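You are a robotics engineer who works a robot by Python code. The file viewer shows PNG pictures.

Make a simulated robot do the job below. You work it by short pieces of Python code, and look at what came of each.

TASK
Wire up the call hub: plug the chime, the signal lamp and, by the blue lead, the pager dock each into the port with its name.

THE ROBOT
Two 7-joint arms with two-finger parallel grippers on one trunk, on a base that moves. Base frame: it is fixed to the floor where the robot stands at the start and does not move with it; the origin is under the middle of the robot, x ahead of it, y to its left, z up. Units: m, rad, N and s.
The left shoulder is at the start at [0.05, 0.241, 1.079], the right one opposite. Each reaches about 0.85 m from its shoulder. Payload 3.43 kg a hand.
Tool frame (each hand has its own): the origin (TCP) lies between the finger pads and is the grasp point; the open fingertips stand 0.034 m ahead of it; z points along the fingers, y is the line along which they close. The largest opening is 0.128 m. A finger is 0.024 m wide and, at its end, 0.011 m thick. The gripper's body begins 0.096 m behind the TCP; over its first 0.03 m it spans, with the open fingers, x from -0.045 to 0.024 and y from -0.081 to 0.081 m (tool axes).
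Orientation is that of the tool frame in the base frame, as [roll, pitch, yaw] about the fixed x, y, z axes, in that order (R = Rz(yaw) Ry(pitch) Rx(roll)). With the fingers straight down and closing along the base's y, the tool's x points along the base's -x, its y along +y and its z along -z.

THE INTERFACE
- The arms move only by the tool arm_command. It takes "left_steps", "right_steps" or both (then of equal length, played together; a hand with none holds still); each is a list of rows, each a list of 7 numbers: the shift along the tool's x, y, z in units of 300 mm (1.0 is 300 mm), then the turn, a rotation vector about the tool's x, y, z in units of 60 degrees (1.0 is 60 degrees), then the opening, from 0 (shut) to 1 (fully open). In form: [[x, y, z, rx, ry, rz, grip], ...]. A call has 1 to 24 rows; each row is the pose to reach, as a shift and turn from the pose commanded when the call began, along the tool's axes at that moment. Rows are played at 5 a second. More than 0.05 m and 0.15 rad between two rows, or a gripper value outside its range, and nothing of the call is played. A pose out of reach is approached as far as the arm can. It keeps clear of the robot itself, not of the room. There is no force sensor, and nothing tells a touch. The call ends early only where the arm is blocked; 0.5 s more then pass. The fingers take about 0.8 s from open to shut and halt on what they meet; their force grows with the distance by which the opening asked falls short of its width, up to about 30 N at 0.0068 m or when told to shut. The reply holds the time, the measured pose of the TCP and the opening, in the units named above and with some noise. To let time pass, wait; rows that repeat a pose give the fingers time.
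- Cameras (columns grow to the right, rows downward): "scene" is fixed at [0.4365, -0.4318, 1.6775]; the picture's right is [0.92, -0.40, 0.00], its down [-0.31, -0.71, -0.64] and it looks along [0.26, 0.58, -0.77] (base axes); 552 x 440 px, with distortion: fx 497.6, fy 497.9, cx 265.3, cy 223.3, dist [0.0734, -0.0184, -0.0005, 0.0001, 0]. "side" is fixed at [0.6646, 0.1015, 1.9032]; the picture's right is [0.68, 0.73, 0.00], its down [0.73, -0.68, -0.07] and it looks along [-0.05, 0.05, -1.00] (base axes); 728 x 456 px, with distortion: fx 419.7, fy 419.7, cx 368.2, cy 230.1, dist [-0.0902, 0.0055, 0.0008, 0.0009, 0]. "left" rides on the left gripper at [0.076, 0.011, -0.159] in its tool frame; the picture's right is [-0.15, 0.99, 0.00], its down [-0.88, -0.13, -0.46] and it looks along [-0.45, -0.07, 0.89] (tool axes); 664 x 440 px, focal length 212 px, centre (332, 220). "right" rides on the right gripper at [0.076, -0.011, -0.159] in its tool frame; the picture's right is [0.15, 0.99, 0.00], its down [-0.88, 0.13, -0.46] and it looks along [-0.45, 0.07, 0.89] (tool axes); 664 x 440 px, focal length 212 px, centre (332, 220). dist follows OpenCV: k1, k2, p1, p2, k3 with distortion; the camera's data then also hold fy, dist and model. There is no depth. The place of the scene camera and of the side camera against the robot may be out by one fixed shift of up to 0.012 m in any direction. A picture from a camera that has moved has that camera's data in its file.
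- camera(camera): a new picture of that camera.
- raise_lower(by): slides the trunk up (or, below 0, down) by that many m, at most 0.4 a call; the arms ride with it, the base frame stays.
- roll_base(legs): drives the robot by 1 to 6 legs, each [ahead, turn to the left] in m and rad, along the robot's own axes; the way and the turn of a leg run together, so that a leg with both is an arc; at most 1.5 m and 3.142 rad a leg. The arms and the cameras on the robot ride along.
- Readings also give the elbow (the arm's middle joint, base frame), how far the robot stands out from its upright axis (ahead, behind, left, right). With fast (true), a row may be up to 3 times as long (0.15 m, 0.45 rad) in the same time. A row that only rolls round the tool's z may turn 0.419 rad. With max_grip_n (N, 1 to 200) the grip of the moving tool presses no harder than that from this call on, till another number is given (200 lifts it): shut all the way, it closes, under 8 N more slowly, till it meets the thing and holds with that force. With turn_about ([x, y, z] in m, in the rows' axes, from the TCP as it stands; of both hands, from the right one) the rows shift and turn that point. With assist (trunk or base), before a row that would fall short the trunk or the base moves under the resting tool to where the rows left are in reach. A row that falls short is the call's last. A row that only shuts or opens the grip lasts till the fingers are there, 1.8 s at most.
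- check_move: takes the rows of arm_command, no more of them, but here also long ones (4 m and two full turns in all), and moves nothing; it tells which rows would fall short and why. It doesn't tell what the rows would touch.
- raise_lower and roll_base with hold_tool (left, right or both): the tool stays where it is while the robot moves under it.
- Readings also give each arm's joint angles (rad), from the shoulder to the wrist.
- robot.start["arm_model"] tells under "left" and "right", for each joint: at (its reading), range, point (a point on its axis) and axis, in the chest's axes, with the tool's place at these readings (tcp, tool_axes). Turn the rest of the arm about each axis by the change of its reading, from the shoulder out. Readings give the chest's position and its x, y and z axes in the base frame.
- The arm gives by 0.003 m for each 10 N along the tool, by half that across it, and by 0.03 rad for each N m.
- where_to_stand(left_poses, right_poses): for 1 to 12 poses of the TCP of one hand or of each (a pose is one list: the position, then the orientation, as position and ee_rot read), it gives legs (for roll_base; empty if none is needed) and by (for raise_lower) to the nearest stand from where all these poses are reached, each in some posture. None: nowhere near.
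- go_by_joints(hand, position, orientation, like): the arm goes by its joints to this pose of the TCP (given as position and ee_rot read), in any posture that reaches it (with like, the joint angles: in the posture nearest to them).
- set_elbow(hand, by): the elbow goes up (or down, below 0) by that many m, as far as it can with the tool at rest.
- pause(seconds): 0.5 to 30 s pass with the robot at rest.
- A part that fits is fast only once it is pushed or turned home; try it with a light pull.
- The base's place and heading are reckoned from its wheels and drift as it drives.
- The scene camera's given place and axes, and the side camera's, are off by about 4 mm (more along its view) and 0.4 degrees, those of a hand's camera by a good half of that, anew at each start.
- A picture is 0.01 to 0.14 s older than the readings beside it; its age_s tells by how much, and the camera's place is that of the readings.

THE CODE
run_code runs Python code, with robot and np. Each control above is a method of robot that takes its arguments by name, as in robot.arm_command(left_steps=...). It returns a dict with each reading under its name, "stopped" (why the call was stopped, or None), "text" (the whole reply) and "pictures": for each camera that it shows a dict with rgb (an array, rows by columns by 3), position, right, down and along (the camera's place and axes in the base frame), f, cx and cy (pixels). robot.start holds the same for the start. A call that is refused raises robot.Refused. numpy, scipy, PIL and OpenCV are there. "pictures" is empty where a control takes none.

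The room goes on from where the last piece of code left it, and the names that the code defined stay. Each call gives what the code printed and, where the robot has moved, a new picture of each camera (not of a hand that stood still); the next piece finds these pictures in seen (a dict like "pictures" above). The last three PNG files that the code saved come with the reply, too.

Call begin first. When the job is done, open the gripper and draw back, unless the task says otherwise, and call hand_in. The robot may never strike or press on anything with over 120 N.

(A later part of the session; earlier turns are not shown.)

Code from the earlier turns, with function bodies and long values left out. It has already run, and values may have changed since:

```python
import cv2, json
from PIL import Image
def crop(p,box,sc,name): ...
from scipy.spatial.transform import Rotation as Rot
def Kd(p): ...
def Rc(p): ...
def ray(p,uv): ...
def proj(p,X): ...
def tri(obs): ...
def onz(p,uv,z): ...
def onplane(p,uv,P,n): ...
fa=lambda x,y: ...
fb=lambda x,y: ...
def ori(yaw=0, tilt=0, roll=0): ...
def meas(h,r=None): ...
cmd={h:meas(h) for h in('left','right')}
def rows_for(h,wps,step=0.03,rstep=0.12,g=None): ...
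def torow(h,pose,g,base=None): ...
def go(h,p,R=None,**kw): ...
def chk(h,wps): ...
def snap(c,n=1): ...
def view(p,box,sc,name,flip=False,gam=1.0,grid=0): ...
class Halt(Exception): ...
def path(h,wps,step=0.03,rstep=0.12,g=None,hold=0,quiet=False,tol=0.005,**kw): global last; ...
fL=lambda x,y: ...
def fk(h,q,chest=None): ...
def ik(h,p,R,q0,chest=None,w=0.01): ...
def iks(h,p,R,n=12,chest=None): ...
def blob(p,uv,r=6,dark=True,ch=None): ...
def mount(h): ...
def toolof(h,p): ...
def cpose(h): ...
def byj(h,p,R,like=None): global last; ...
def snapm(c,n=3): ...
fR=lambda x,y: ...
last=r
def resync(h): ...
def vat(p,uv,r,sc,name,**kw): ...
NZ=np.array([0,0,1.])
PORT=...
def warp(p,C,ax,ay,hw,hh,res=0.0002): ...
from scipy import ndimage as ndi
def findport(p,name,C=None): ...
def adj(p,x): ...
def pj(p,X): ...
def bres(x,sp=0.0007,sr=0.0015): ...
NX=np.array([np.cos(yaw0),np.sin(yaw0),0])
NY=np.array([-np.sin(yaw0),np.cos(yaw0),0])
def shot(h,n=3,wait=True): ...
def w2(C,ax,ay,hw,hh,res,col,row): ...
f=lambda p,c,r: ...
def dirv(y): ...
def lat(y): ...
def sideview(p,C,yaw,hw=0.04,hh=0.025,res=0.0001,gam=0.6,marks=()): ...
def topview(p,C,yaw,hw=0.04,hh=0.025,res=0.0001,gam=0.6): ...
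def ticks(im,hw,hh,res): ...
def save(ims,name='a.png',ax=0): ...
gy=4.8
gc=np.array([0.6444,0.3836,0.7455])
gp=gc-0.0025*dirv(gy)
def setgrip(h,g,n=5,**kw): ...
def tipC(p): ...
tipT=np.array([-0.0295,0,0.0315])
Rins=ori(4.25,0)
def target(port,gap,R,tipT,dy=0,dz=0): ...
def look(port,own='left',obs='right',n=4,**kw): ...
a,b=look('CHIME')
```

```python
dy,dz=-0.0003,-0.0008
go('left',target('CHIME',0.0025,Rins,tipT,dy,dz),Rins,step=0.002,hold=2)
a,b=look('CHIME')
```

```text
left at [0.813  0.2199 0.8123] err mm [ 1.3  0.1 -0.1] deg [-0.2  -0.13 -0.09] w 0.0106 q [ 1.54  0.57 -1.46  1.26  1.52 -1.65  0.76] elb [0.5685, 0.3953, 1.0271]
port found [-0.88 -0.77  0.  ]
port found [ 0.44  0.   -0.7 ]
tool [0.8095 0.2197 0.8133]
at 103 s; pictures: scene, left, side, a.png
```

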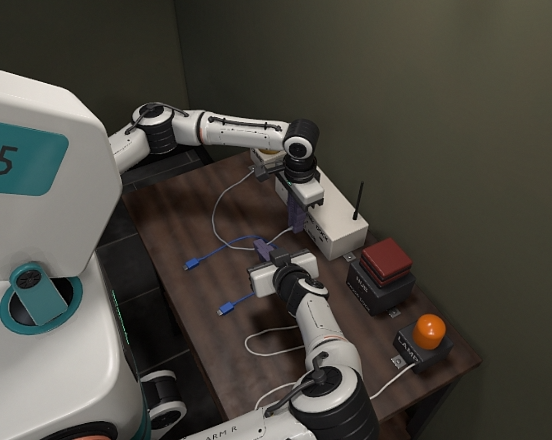

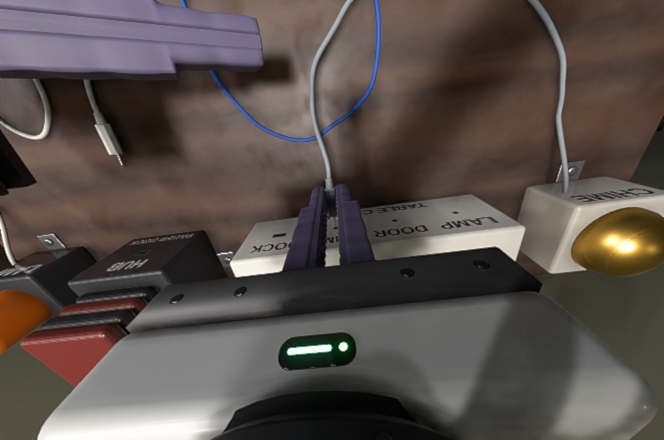

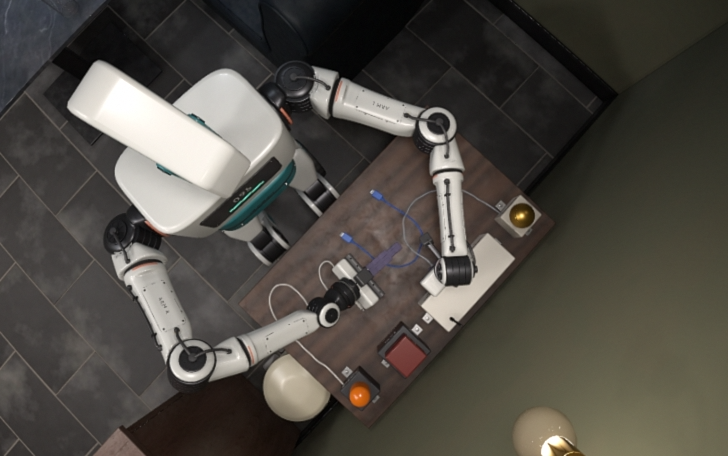

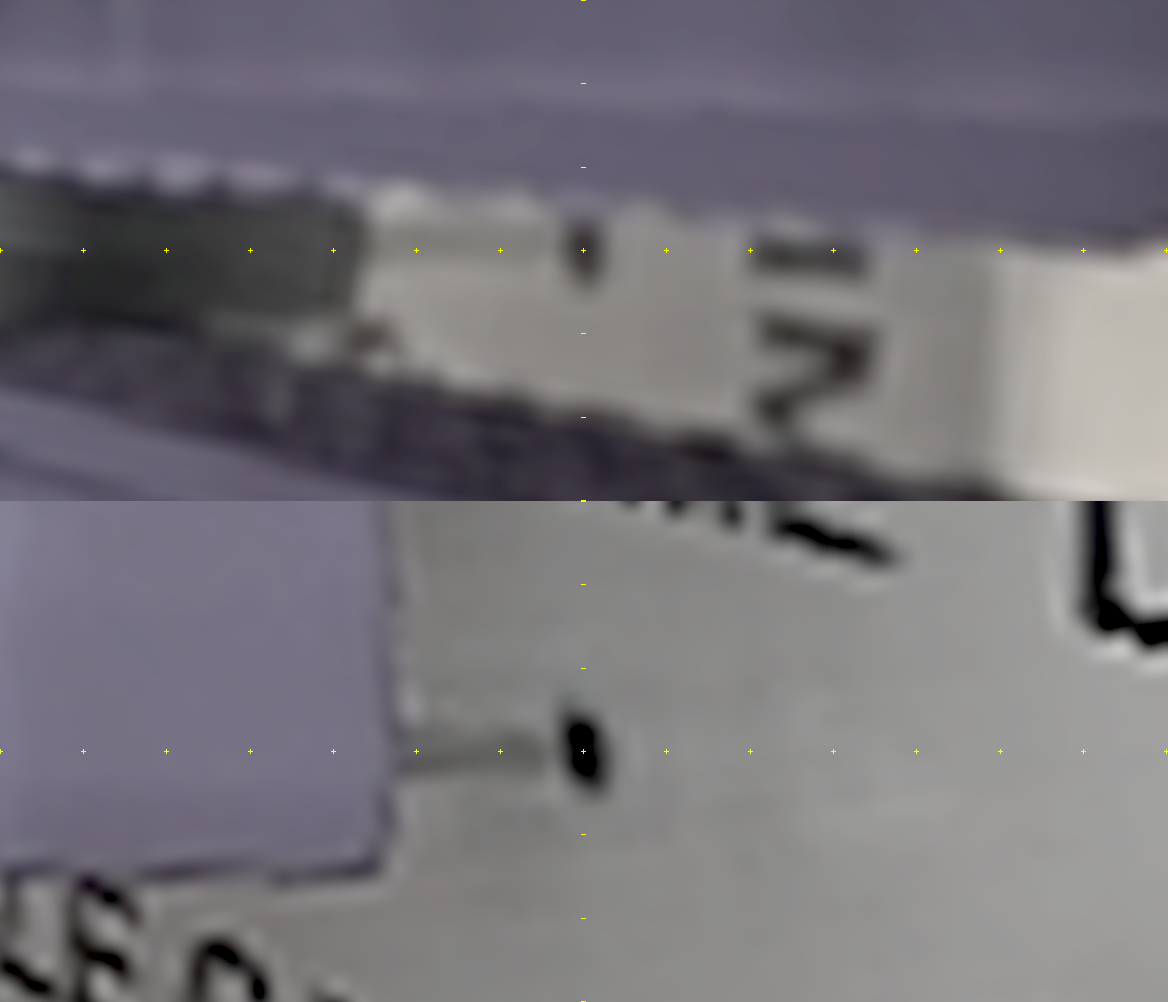

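```python
dy=-0.0005
def look(port,own='left',obs='right',n=4,C0=None,name='a.png',hw=0.035,**kw):
    a=shot(own,n);b=shot(obs,n,wait=False)
    out=[]
    for p,fn,nrm in((a,topview,NZ),(b,sideview,NY)):
        # centre on the port, carried over from a neighbouring port that this picture shows
        offs=[]
        for m in PORT:
            if (m=='HUB')!=(port=='HUB'): continue
            uv,_=findport(p,m)
            if uv is not None and np.linalg.norm(PORT[m]-PORT[port])<0.125: offs.append((m,onplane(p,uv,PORT[m],NX)-PORT[m]))
        print([(m,(o@np.array([NY,NZ]).T*1000).round(2)) for m,o in offs])
        oo=[o for m,o in offs if m!=port] or [o for m,o in offs] or [np.zeros(3)]
        C=onplane(p,pj(p,PORT[port]+np.mean(oo,0)),PORT[port],nrm)
        out.append(fn(p,C,4.25,hw=hw,hh=0.015,res=0.00006*hw/0.035))
    save(out,name);print('tool',a['tool'][0],'cmd',cmd[own][0]);return a,b
go('left',target('CHIME',0.0015,Rins,tipT,dy,dz),Rins,step=0.002,hold=1,quiet=True)
go('left',target('CHIME',-0.005,Rins,tipT,dy,dz),Rins,step=0.001,hold=1)
a,b=look('CHIME')
```

```text
left at [0.817  0.2206 0.8113] err mm [-2.2  0.4 -1.1] deg [-0.1   0.16 -0.09] w 0.0106 q [ 1.54  0.55 -1.46  1.22  1.52 -1.65  0.74] elb [0.5707, 0.3907, 1.025]
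[('LAMP', array([ 0.44, -0.57])), ('DOOR', array([ 0.1 , -0.37])), ('DOCK', array([ 0.04, -0.15]))]
[('LAMP', array([-1.27, -0.49])), ('DOCK', array([-0.71, -0.51]))]
tool [0.8164 0.2203 0.8127] cmd [0.8192 0.2202 0.8124]
at 106 s; pictures: scene, left, side, a.png
```

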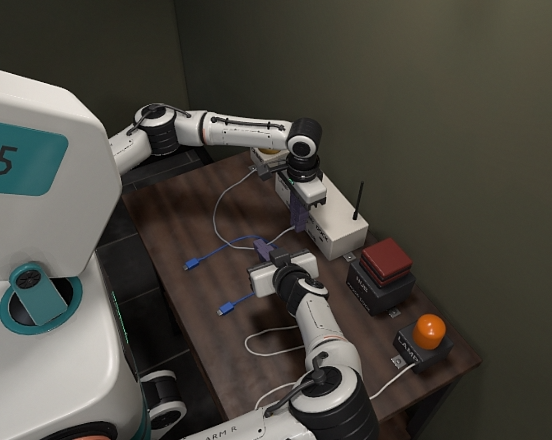

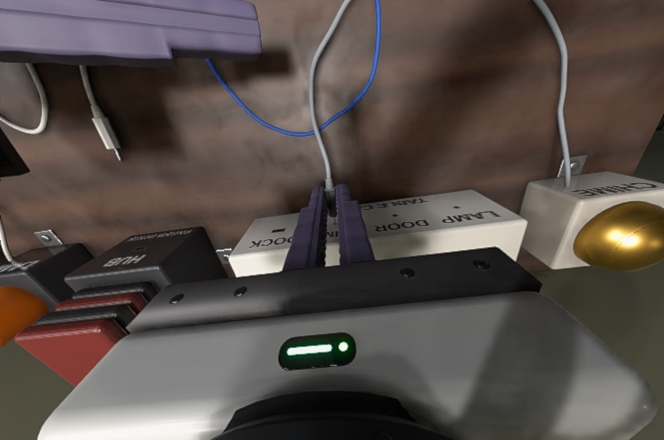

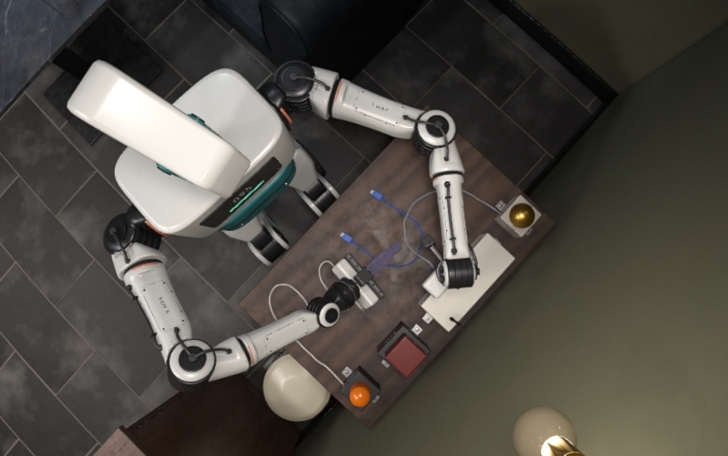

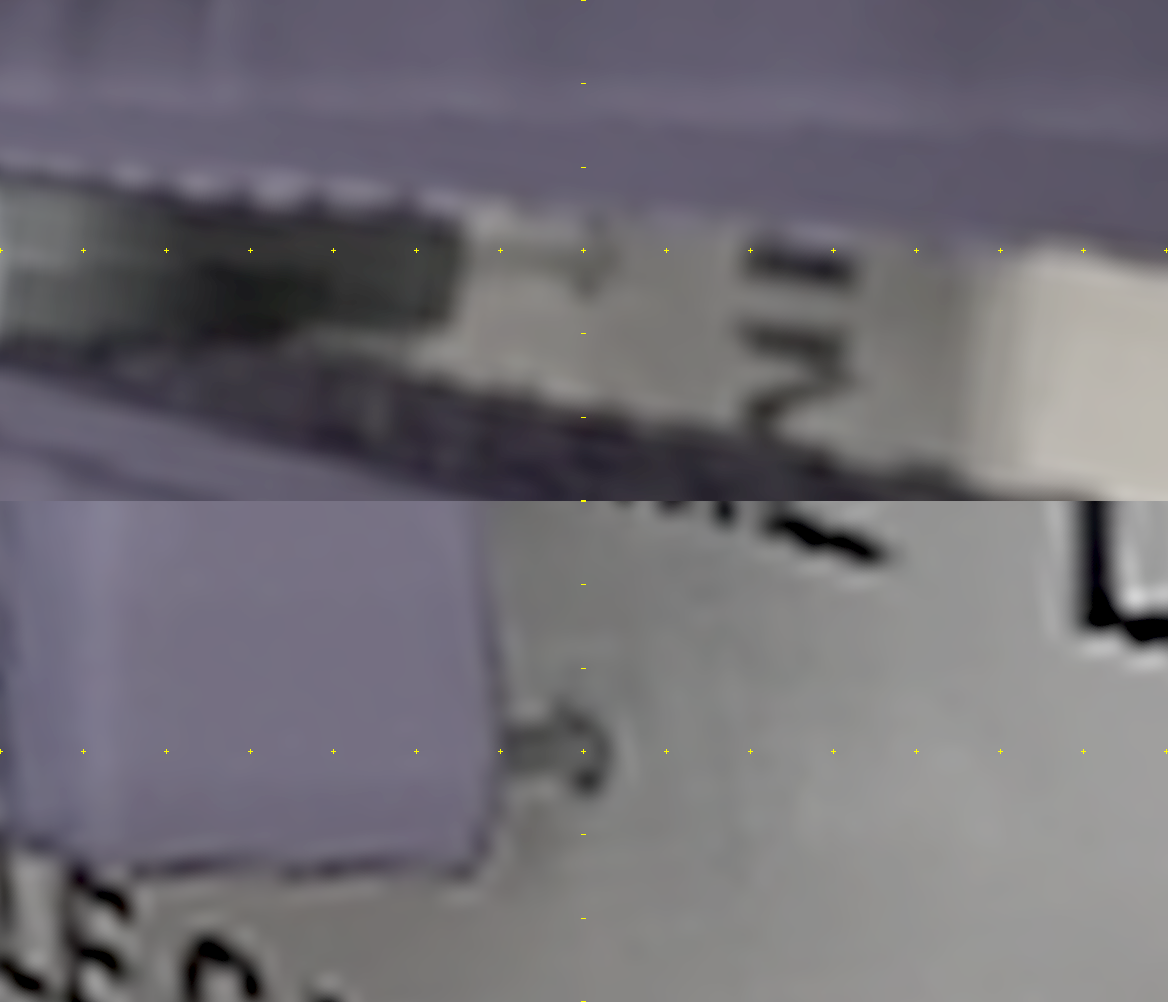

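```python
def edge(b,C,dz=0.012,lo=-0.02,hi=0.012):
    # front edge of the near finger, in the side view, mm along the port axis
    im,X=warp(b,C+dz*NZ+(lo+hi)/2*NX,NX,-NZ,(hi-lo)/2,0.006,0.00005)
    f=im.astype(float);s=((f[...,2]-f[...,1])/(f.mean(2)+10)).mean(0);s=ndi.gaussian_filter1d(s,6)
    k=np.argmin(np.gradient(s)[20:-20])+20
    return round((lo+k*0.00005)*1000,2)
print(edge(b,PORT['CHIME']))
def push(port,gaps,R,tipT,dy,dz,own='left',obs='right'):
    for g in gaps:
        go(own,target(port,g/1000,R,tipT,dy,dz),R,step=0.001,hold=1,quiet=True,tol=0.008)
        b=shot(obs,2);p,Rm=cpose(own)
        print('gap',g,'edge',edge(b,PORT[port]),'edge+gap',round(edge(b,PORT[port])+g,2),'dev',((p-cmd[own][0])@np.array([NX,NY,NZ]).T*1000).round(1),((meas(own)[0]-cmd[own][0])@np.array([NX,NY,NZ]).T*1000).round(1),np.degrees(Rot.from_matrix(Rm@cmd[own][1].T).as_rotvec()).round(2),last[own+'_gripper_width'])
push('CHIME',[-7,-9,-11,-13,-15],Rins,tipT,dy,dz)
a,b=look('CHIME')
```

```text
-4.95
gap -7 edge -2.35 edge+gap -9.35 dev [-2.1 -0.2  1.5] [-0.3 -0.7 -0.9] [-0.06  0.07  0.04] 0.0106
gap -9 edge -0.85 edge+gap -9.85 dev [-3.3 -0.2  0.9] [-0.3 -0.2 -0.1] [-0.09  0.23 -0.02] 0.0106
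gap -11 edge 0.2 edge+gap -10.8 dev [-3.6  1.5  0.9] [-3.6 -0.7 -0.1] [-0.16  0.44 -0.16] 0.0106
gap -13 edge 4.1 edge+gap -8.9 dev [-5.3  0.8  1. ] [-3.7 -0.1 -0.1] [-0.06  0.53 -0.12] 0.0106
gap -15 edge 5.15 edge+gap -9.85 dev [-6.6  0.2 -0.1] [-4.3 -0.1 -0. ] [-0.14  0.76 -0.09] 0.0106
[('LAMP', array([ 0.61, -1.73])), ('DOOR', array([ 0.08, -1.5 ])), ('DOCK', array([-0.29, -1.45]))]
[('LAMP', array([-6.73,  0.89])), ('DOOR', array([11.91, -2.98])), ('DOCK', array([-4.4 ,  1.15]))]
tool [0.8226 0.2207 0.8123] cmd [0.8291 0.2209 0.8124]
at 113 s; pictures: scene, left, side, a.png
```

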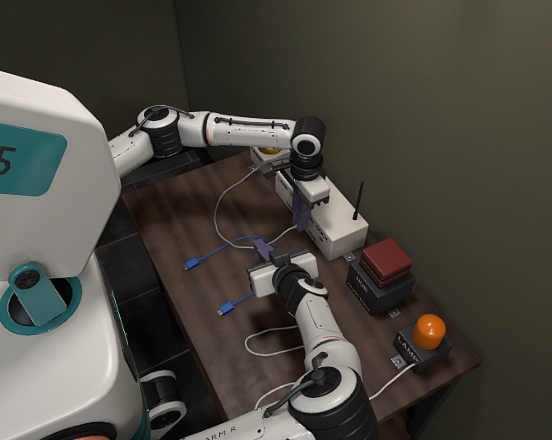

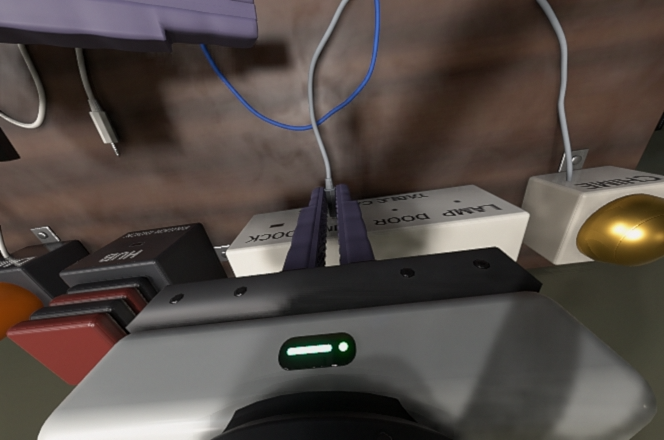

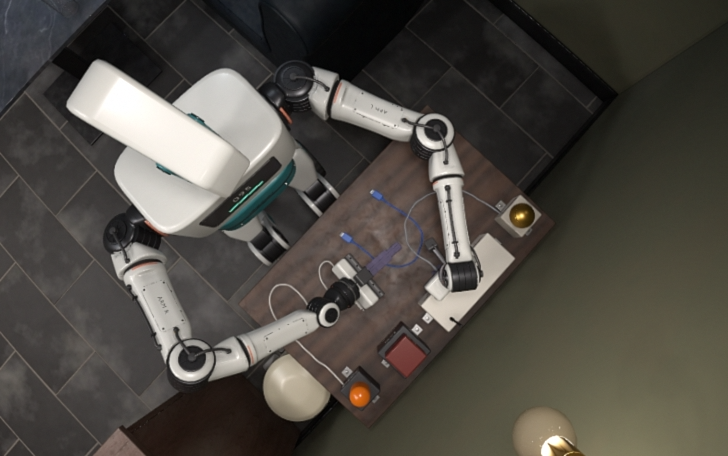

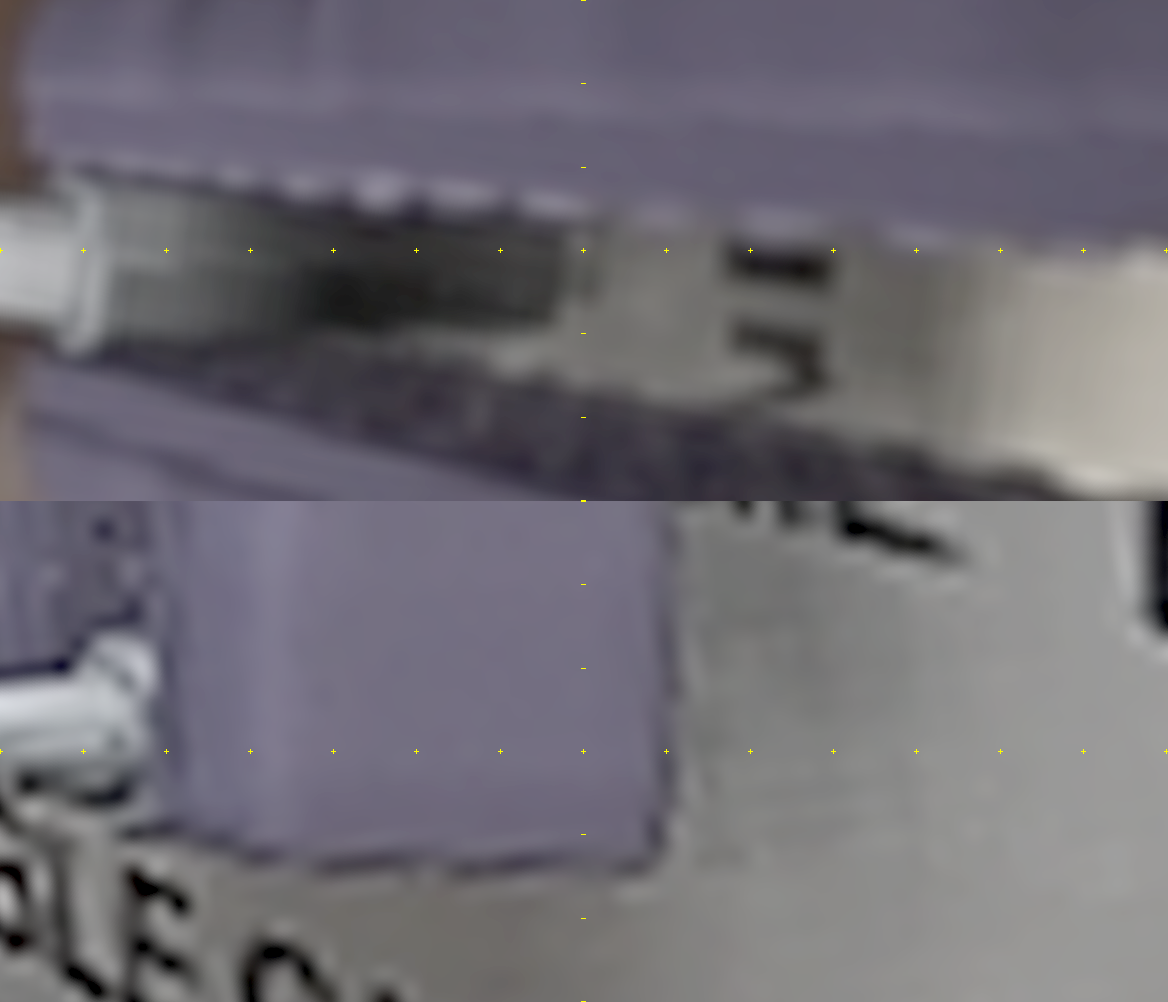

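```python
def sway(b,ref):
    uv,_=findport(b,ref)
    return np.nan if uv is None else (onplane(b,uv,PORT[ref],NY)-PORT[ref])@NX*1000
def push(port,gaps,R,tipT,dy,dz,own='left',obs='right',ref='DOCK'):
    for g in gaps:
        go(own,target(port,g/1000,R,tipT,dy,dz),R,step=0.001,hold=1,quiet=True,tol=0.012)
        b=shot(obs,2);p,Rm=cpose(own);e=edge(b,PORT[port],hi=0.025);sw=sway(b,ref)
        print('gap',g,'edge',e,'sway %.2f true %.2f'%(sw,e-sw),'dev',((p-cmd[own][0])@np.array([NX,NY,NZ]).T*1000).round(1),((meas(own)[0]-cmd[own][0])@np.array([NX,NY,NZ]).T*1000).round(1),np.degrees(Rot.from_matrix(Rm@cmd[own][1].T).as_rotvec()).round(2),last[own+'_gripper_width'])
print(edge(b,PORT['CHIME']),sway(b,'DOCK'))
R2_=ori(4.25,1.2)
push('CHIME',[-15,-17,-19],R2_,tipT,dy,dz)
a,b=look('CHIME')
```

```text
5.15 4.027850695572434
gap -15 edge 6.6 sway 4.06 true 2.54 dev [-3.4  0.1  1. ] [-3.1 -0.8  1.4] [ 0.29  0.83 -0.17] 0.0106
gap -17 edge 9.25 sway 4.05 true 5.20 dev [-4.1 -0.1  1.9] [-2.7 -0.5  0.1] [ 0.1   0.84 -0.12] 0.0106
gap -19 edge 9.55 sway 4.06 true 5.49 dev [-6.6  0.7  0.6] [-4.5 -0.6  0.2] [ 0.35  1.18 -0.12] 0.0106
[('LAMP', array([ 1.52, -1.18])), ('DOOR', array([ 1.12, -1.4 ])), ('DOCK', array([ 0.37, -1.65]))]
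[('LAMP', array([-6.79,  0.93])), ('DOOR', array([ 2.56, -3.41])), ('DOCK', array([-4.43,  1.23]))]
tool [0.8258 0.2214 0.8124] cmd [0.8325 0.2212 0.8118]
at 118 s; pictures: scene, left, side, a.png
```

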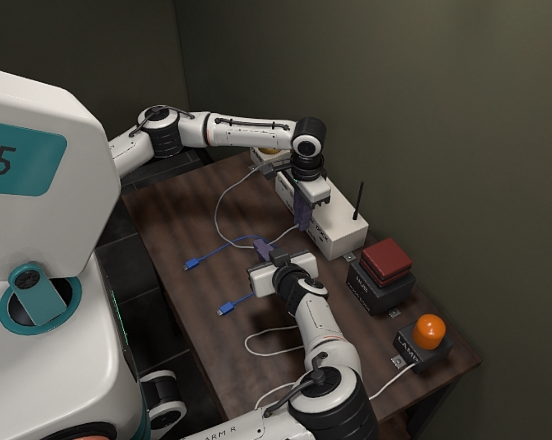

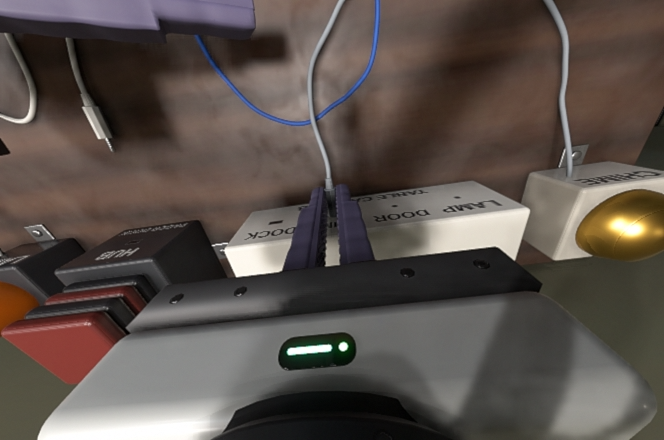

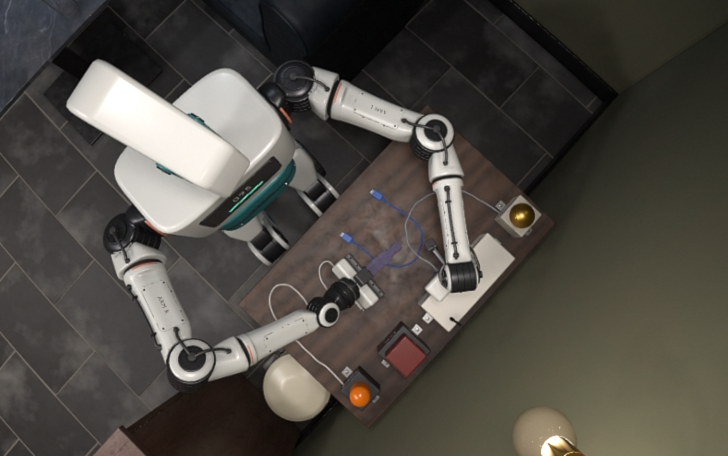

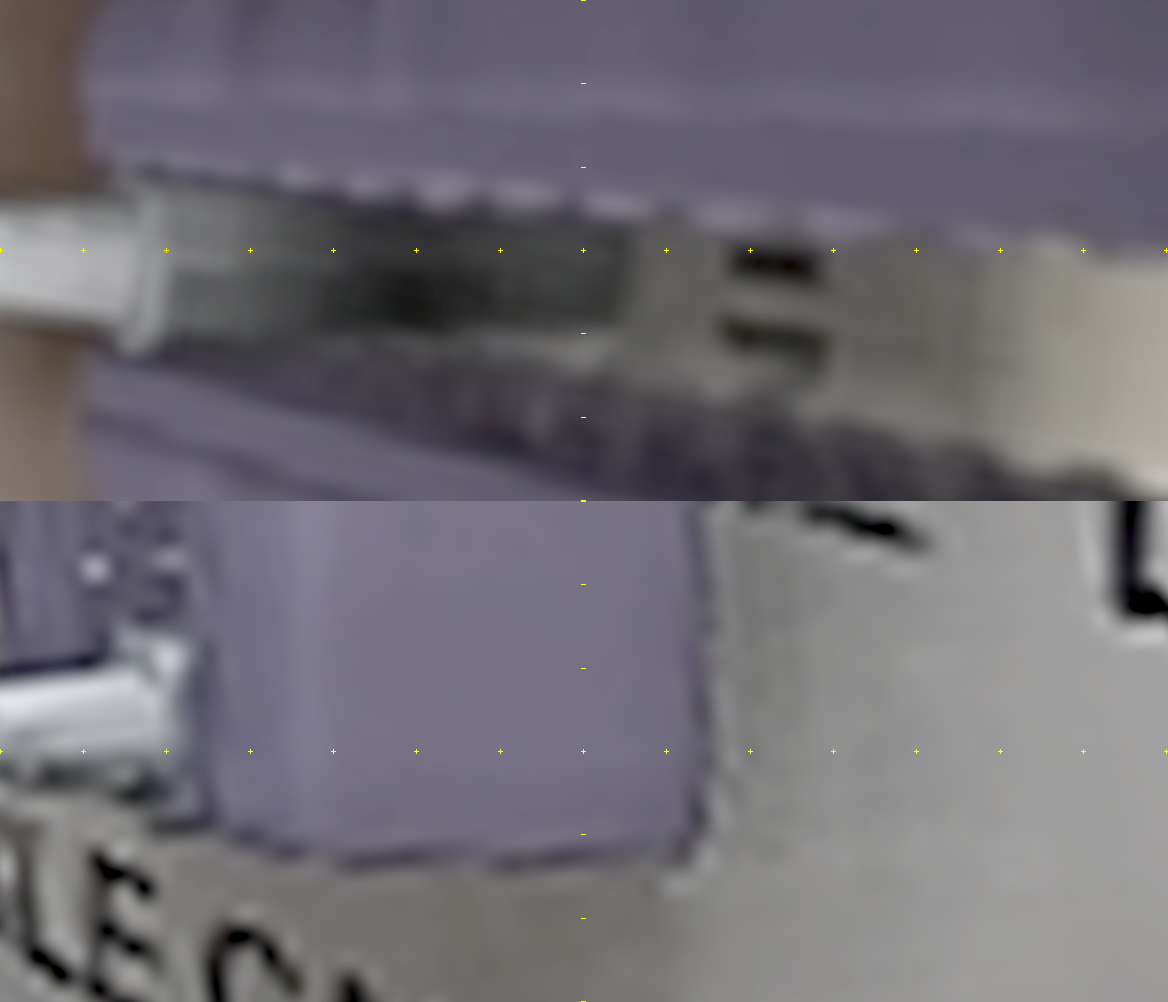

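```python
push('CHIME',[-20.5,-18,-16.5,-15.5,-14.5],R2_,tipT,dy,dz)
print(last['robot x, y, heading'],last['chest position'])
a,b=look('CHIME')
```

```text
gap -20.5 edge 9.65 sway 4.19 true 5.46 dev [-7.2 -0.2  0.7] [-5.9 -0.6  0.3] [ 0.23  1.41 -0.13] 0.0106
gap -18 edge 9.4 sway 4.08 true 5.32 dev [-5.5  0.2  0.8] [-3.5 -0.6  0.2] [ 0.22  1.11 -0.24] 0.0106
gap -16.5 edge 9.65 sway 4.17 true 5.48 dev [-2.7  0.1  0. ] [-2.1 -0.5  0.1] [ 0.13  0.87 -0.04] 0.0106
gap -15.5 edge 9.5 sway 4.03 true 5.47 dev [-3.3  1.2 -0.3] [-1.2 -0.5  0.1] [ 0.23  0.71 -0.21] 0.0106
gap -14.5 edge 9.2 sway 4.01 true 5.19 dev [-1.2  1.1 -0.2] [-0.3 -0.5  0. ] [ 0.14  0.56 -0.06] 0.0106
[0.2462, -0.0022, 0.003] [0.2482, 0.0014, 1.0308]
[('LAMP', array([0.47, 0.35])), ('DOOR', array([0.66, 0.43])), ('DOCK', array([1.67, 0.83]))]
[('LAMP', array([-7.39,  1.2 ])), ('DOOR', array([2.96, 0.75])), ('DOCK', array([-4.41,  1.19]))]
tool [0.8268 0.2218 0.8116] cmd [0.828  0.2208 0.8118]
at 124 s; pictures: scene, side, a.png
```

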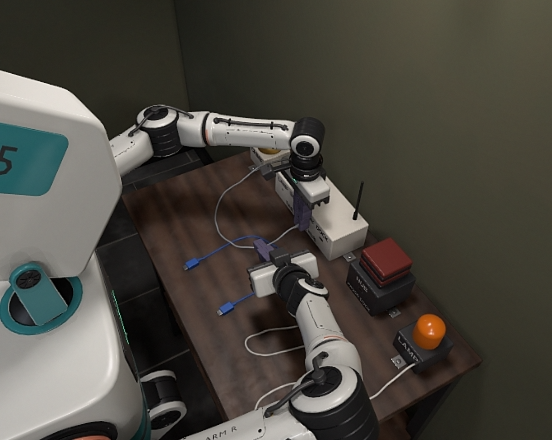

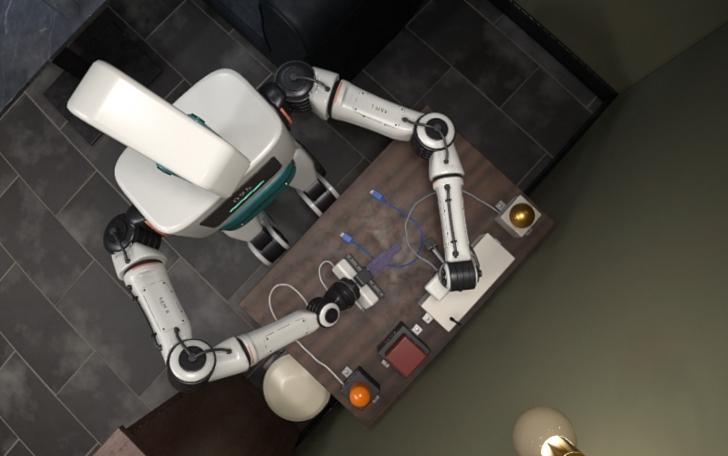

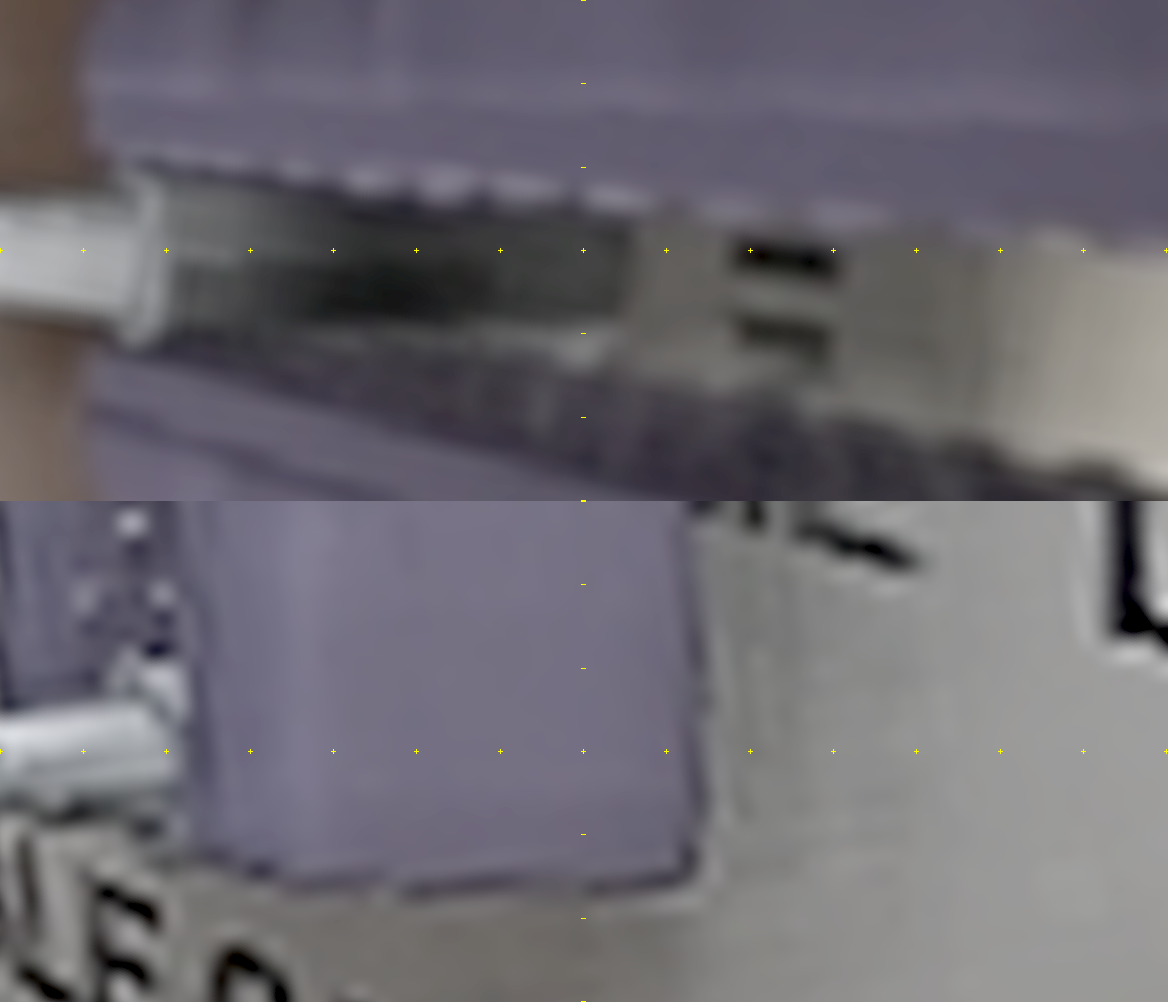

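```python
push('CHIME',[-13.5,-12.7,-12.0,-16.5,-14],R2_,tipT,dy,dz)
setgrip('left',0.25,3)
go('left',cmd['left'][0]+[-0.003,0,0.05],None,step=0.01)
a,b=look('CHIME',hw=0.05)
```

```text
gap -13.5 edge 5.9 sway 0.38 true 5.52 dev [-1.2  0.6  0.3] [ 0.5 -0.5 -0.1] [ 0.19  0.28 -0.19] 0.0106
gap -12.7 edge 5.9 sway 0.40 true 5.50 dev [-0.3  1.1  0.2] [ 1.2 -0.4 -0.2] [ 0.04  0.14 -0.14] 0.0106
gap -12.0 edge 5.75 sway 0.37 true 5.38 dev [ 0.8 -0.   0.1] [ 1.8 -0.4 -0.3] [-0.01  0.04 -0.17] 0.0106
gap -16.5 edge 6.35 sway 0.81 true 5.54 dev [-3.4 -0.7  1.3] [-2.4 -0.5  0. ] [ 0.31  0.69 -0.04] 0.0106
gap -14 edge 7.75 sway 2.56 true 5.19 dev [-1.5  0.3  0.7] [-0.1 -0.5 -0.3] [ 0.01  0.02 -0.09] 0.0106
left at [0.8273 0.2204 0.8115] err mm [-0.2 -0.4 -0.3] deg [-0.03 -0.01 -0.09] w 0.0324 q [ 1.54  0.54 -1.46  1.2   1.49 -1.64  0.72] elb [0.5713, 0.3873, 1.0259]
left at [0.8249 0.2209 0.8615] err mm [ 0.4  0.1 -0.3] deg [-0.03 -0.01 -0.09] w 0.0324 q [ 1.61  0.53 -1.43  1.19  1.53 -1.72  0.72] elb [0.5742, 0.3854, 1.05]
[('LAMP', array([0.04, 0.2 ])), ('DOOR', array([0.13, 0.52])), ('DOCK', array([0.65, 0.91]))]
[('LAMP', array([-4.6 ,  0.05])), ('DOOR', array([-3.46, -0.18])), ('DOCK', array([-2.89, -0.13]))]
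tool [0.824  0.2215 0.8621] cmd [0.8245 0.2208 0.8618]
at 134 s; pictures: scene, left, side, a.png
```

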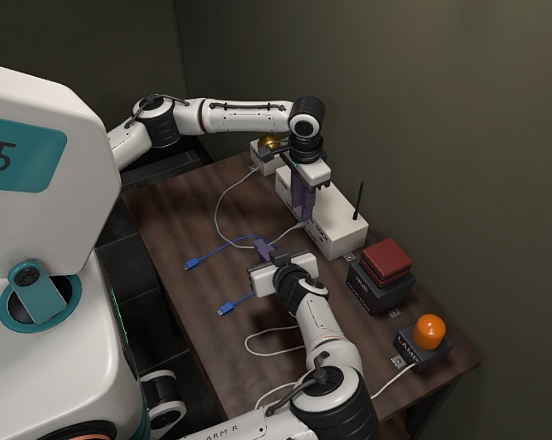

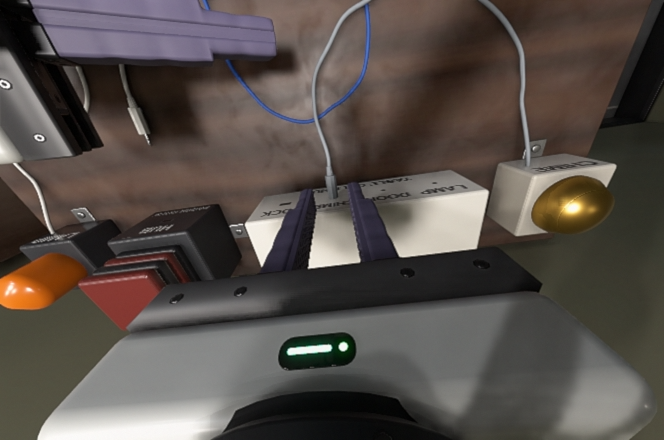

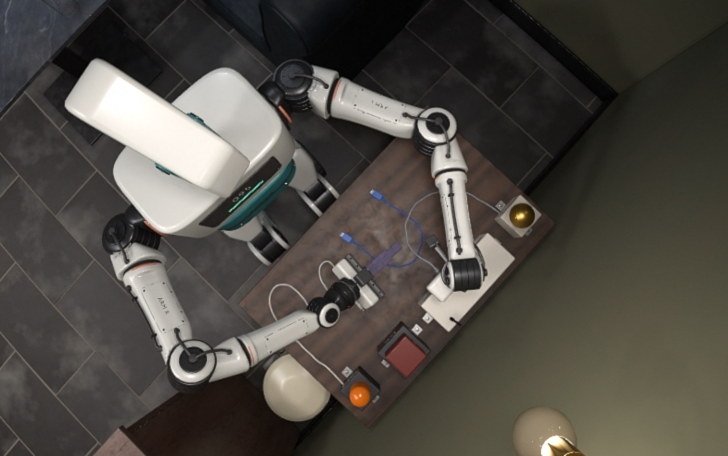

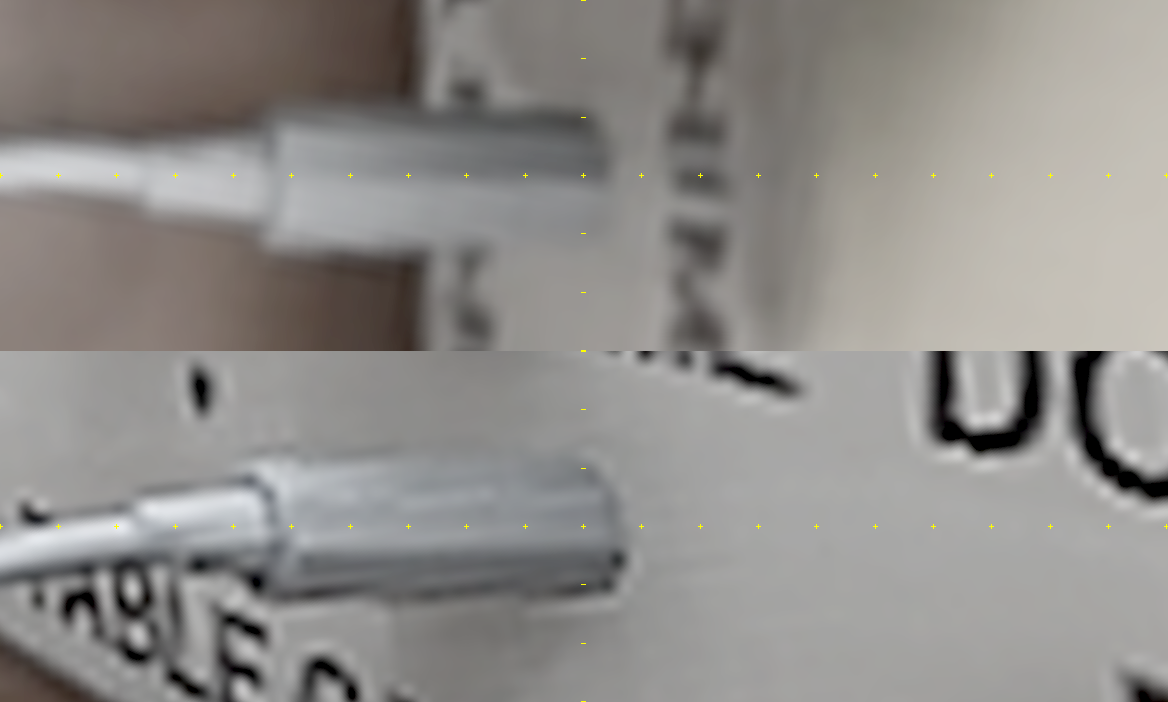

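```python
go('left',[0.79,0.24,0.90],ori(4,0))
path('right',[([0.69,0.13,0.89],ori(85,60)),([0.64,-0.10,0.92],ori(50,45)),([0.64,-0.22,0.92],ori(40,40))])
path('left',[([0.75,0.10,0.88],ori(-10,10)),([0.75,0.01,0.825],ori(-30,15))],g=0.5);Wa=shot('left')
go('left',[0.748,0.0,0.81],ori(0,0));Wb=shot('left')
C=np.array([0.74,0.0,0.7455])
save([topview(Wa,C,0),topview(Wb,C,0)])
```

```text
left at [0.789  0.2401 0.9002] err mm [-1.   0.1  0.2] deg [-0.09 -0.06  0.1 ] w 0.0324 q [ 1.66  0.64 -1.38  1.34  1.58 -1.82  0.78] elb [0.5559, 0.4132, 1.063]
right at [ 0.6399 -0.22    0.9198] err mm [-0.1  0.  -0.2] deg [0.29 0.1  0.15] w 0.0 q [ 2.6   1.49 -2.36  2.44 -1.51  1.   -2.86] elb [0.3336, -0.5465, 1.0644]
left at [0.7503 0.0115 0.8237] err mm [ 0.3  1.5 -1.3] deg [ 0.21  0.19 -0.15] w 0.0645 q [ 1.54  0.32 -1.47  1.62  1.37 -1.48  0.77] elb [0.5984, 0.3226, 1.0269]
left at [0.7489 0.0003 0.8095] err mm [ 0.9  0.3 -0.5] deg [0.15 0.   0.15] w 0.0645 q [ 1.52  0.13 -1.45  1.28  1.49 -1.67  1.14] elb [0.6063, 0.2649, 1.0172]
at 143 s; pictures: scene, right, left, side, a.png
```

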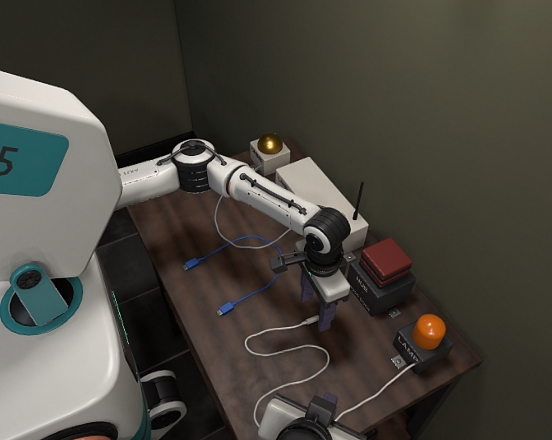

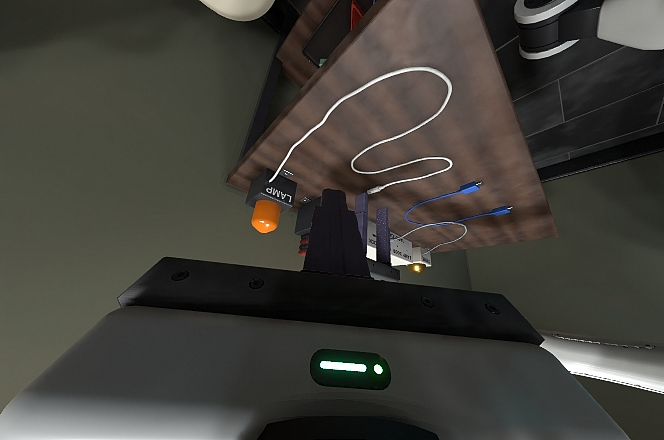

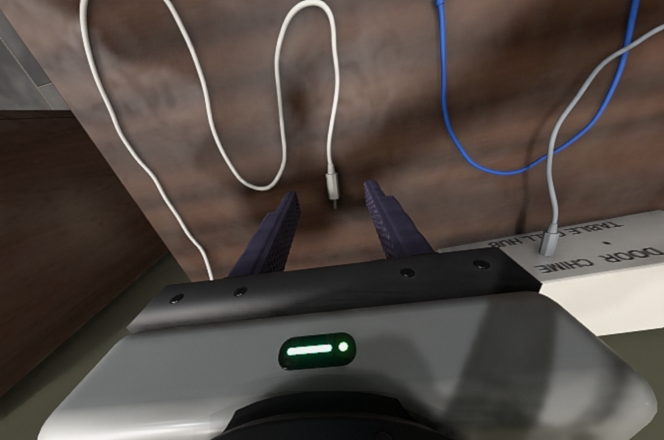

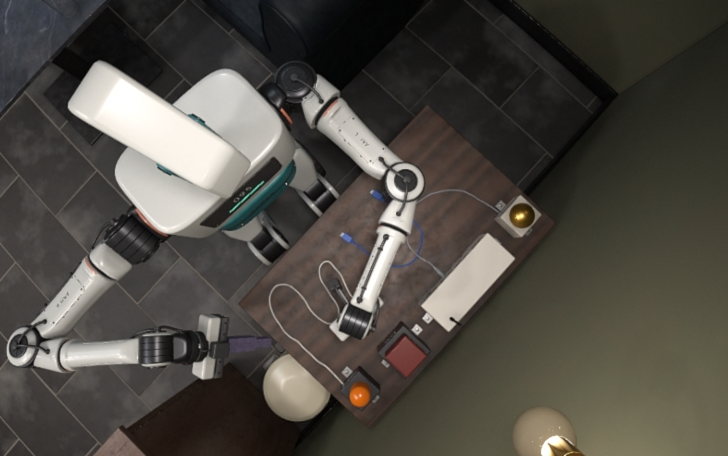

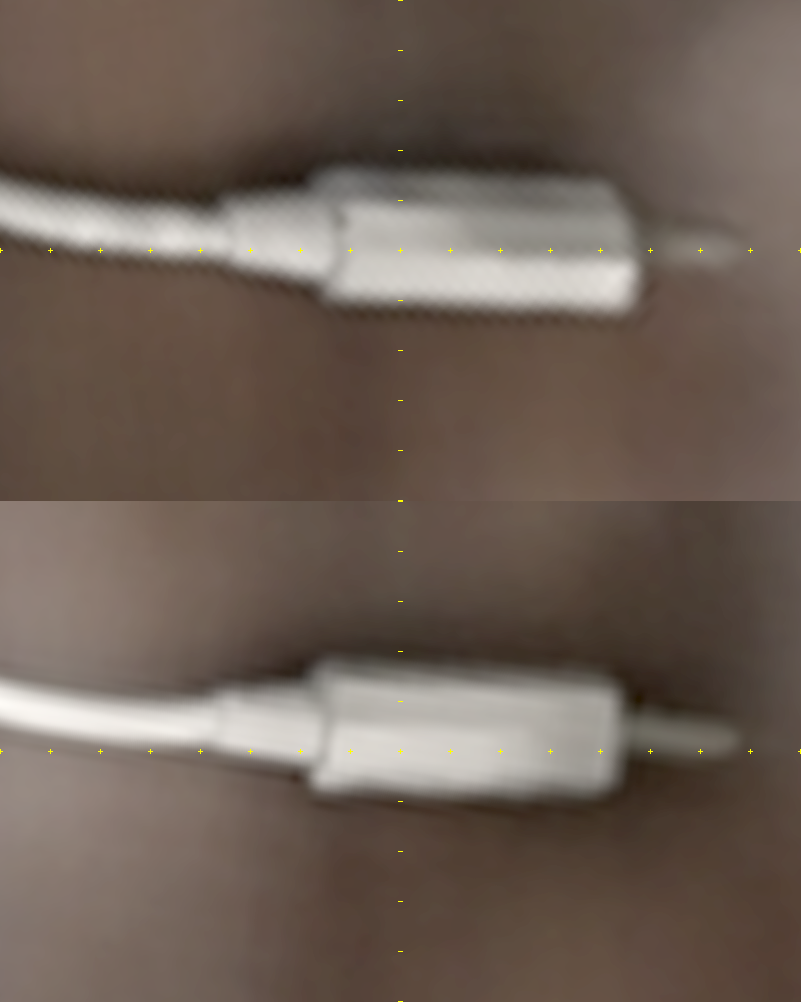

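```python
gy=-1.8;gc=np.array([0.7465,0.0018,0.7455]);gp=gc-0.003*dirv(gy)
go('left',[gp[0],gp[1],0.80],ori(gy,0),g=0.26,hold=2)
go('left',[gp[0],gp[1],0.7765],None,step=0.006)
a=shot('left');t1=topview(a,gc,gy)
setgrip('left',0.11,2,quiet=True)
setgrip('left',0.0,2)
go('left',[gp[0],gp[1],0.83],None,step=0.012)
a=shot('left');save([t1,topview(a,tipC(a),gy)])
```

```text
left at [0.7438 0.0017 0.8001] err mm [ 0.3 -0.2  0.1] deg [ 0.03 -0.12  0.28] w 0.0336 q [ 1.5   0.14 -1.46  1.32  1.48 -1.66  1.13] elb [0.6063, 0.2683, 1.013]
left at [0.7437 0.0005 0.7754] err mm [ 0.2 -1.4 -1.1] deg [ 0.03 -0.12  0.28] w 0.0336 q [ 1.5   0.14 -1.5   1.31  1.48 -1.61  1.13] elb [0.6055, 0.268, 1.0028]
left at [0.7442 0.0024 0.7756] err mm [ 0.7  0.5 -0.9] deg [ 0.03 -0.12 -0.12] w 0.0105 q [ 1.5   0.14 -1.5   1.31  1.48 -1.61  1.13] elb [0.6055, 0.268, 1.0028]
left at [0.744  0.0025 0.8293] err mm [ 0.5  0.6 -0.7] deg [ 0.03 -0.12 -0.12] w 0.0105 q [ 1.57  0.14 -1.44  1.31  1.54 -1.7   1.13] elb [0.6093, 0.2682, 1.029]
at 150 s; pictures: scene, left, side, a.png
```

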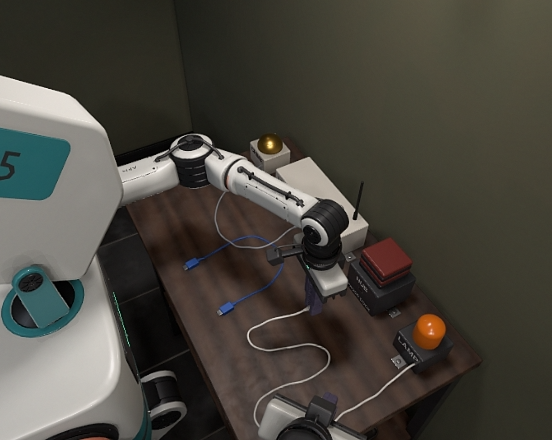

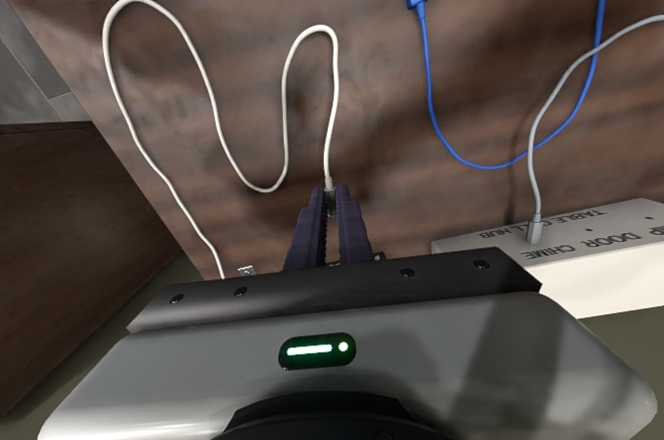

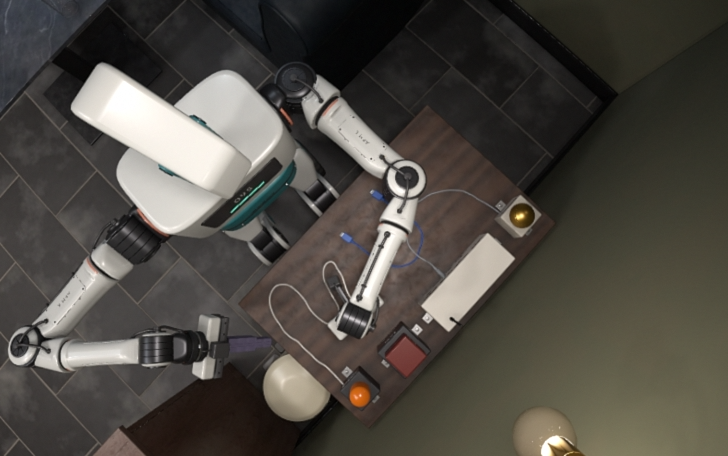

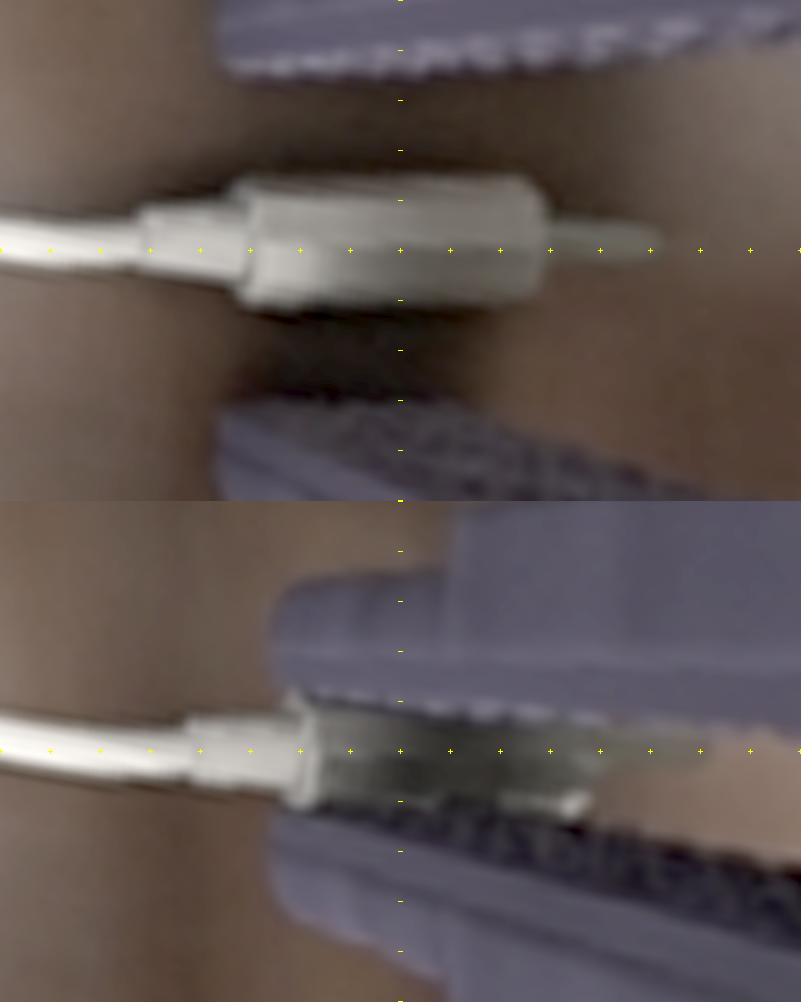

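```python
path('left',[([0.77,0.08,0.86],ori(30,0)),([0.78,0.28,0.86],ori(40,0)),([0.78,0.337,0.85],ori(15,0))],step=0.015,rstep=0.08)
Rins=ori(4.25,0.6)
go('left',target('LAMP',0.02,Rins,tipT),Rins,step=0.01)
path('right',[([0.64,-0.05,0.90],ori(60,50)),([0.67,0.15,0.87],ori(85,60)),([0.70,0.27,0.84],ori(90,62))])
dy,dz=-0.0005,-0.0005
go('left',target('LAMP',0.005,Rins,tipT,dy,dz),Rins,step=0.005)
a,b=look('LAMP')
```

```text
left at [0.7809 0.3364 0.8494] err mm [ 0.9 -0.6 -0.6] deg [ 0.01 -0.17 -0.24] w 0.0105 q [ 1.58  0.86 -1.39  1.38  1.54 -1.75  0.78] elb [0.5147, 0.4653, 1.0305]
left at [0.7865 0.3389 0.8123] err mm [ 1.5  0.6 -0.6] deg [-0.04  0.14  0.31] w 0.0105 q [ 1.51  0.86 -1.4   1.38  1.5  -1.67  0.58] elb [0.5108, 0.4616, 1.0161]
right at [0.6999 0.2701 0.8397] err mm [-0.1  0.1 -0.3] deg [-0.    0.23 -0.26] w 0.0 q [ 1.93 -0.21 -2.33  1.32 -2.19 -0.37 -2.06] elb [0.5848, -0.1605, 1.1178]
left at [0.8001 0.3395 0.8117] err mm [ 0.1  0.6 -0.7] deg [ 0.09 -0.02 -0.26] w 0.0105 q [ 1.52  0.82 -1.41  1.29  1.5  -1.67  0.54] elb [0.5238, 0.4582, 1.02]
[('LAMP', array([-1.17, -1.58])), ('DOOR', array([-2.04, -1.5 ]))]
[('LAMP', array([-1.5 , -0.63])), ('DOOR', array([-1.57, -0.62]))]
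tool [0.7971 0.3386 0.8134] cmd [0.8    0.3389 0.8124]
at 163 s; pictures: scene, right, left, side, a.png
```

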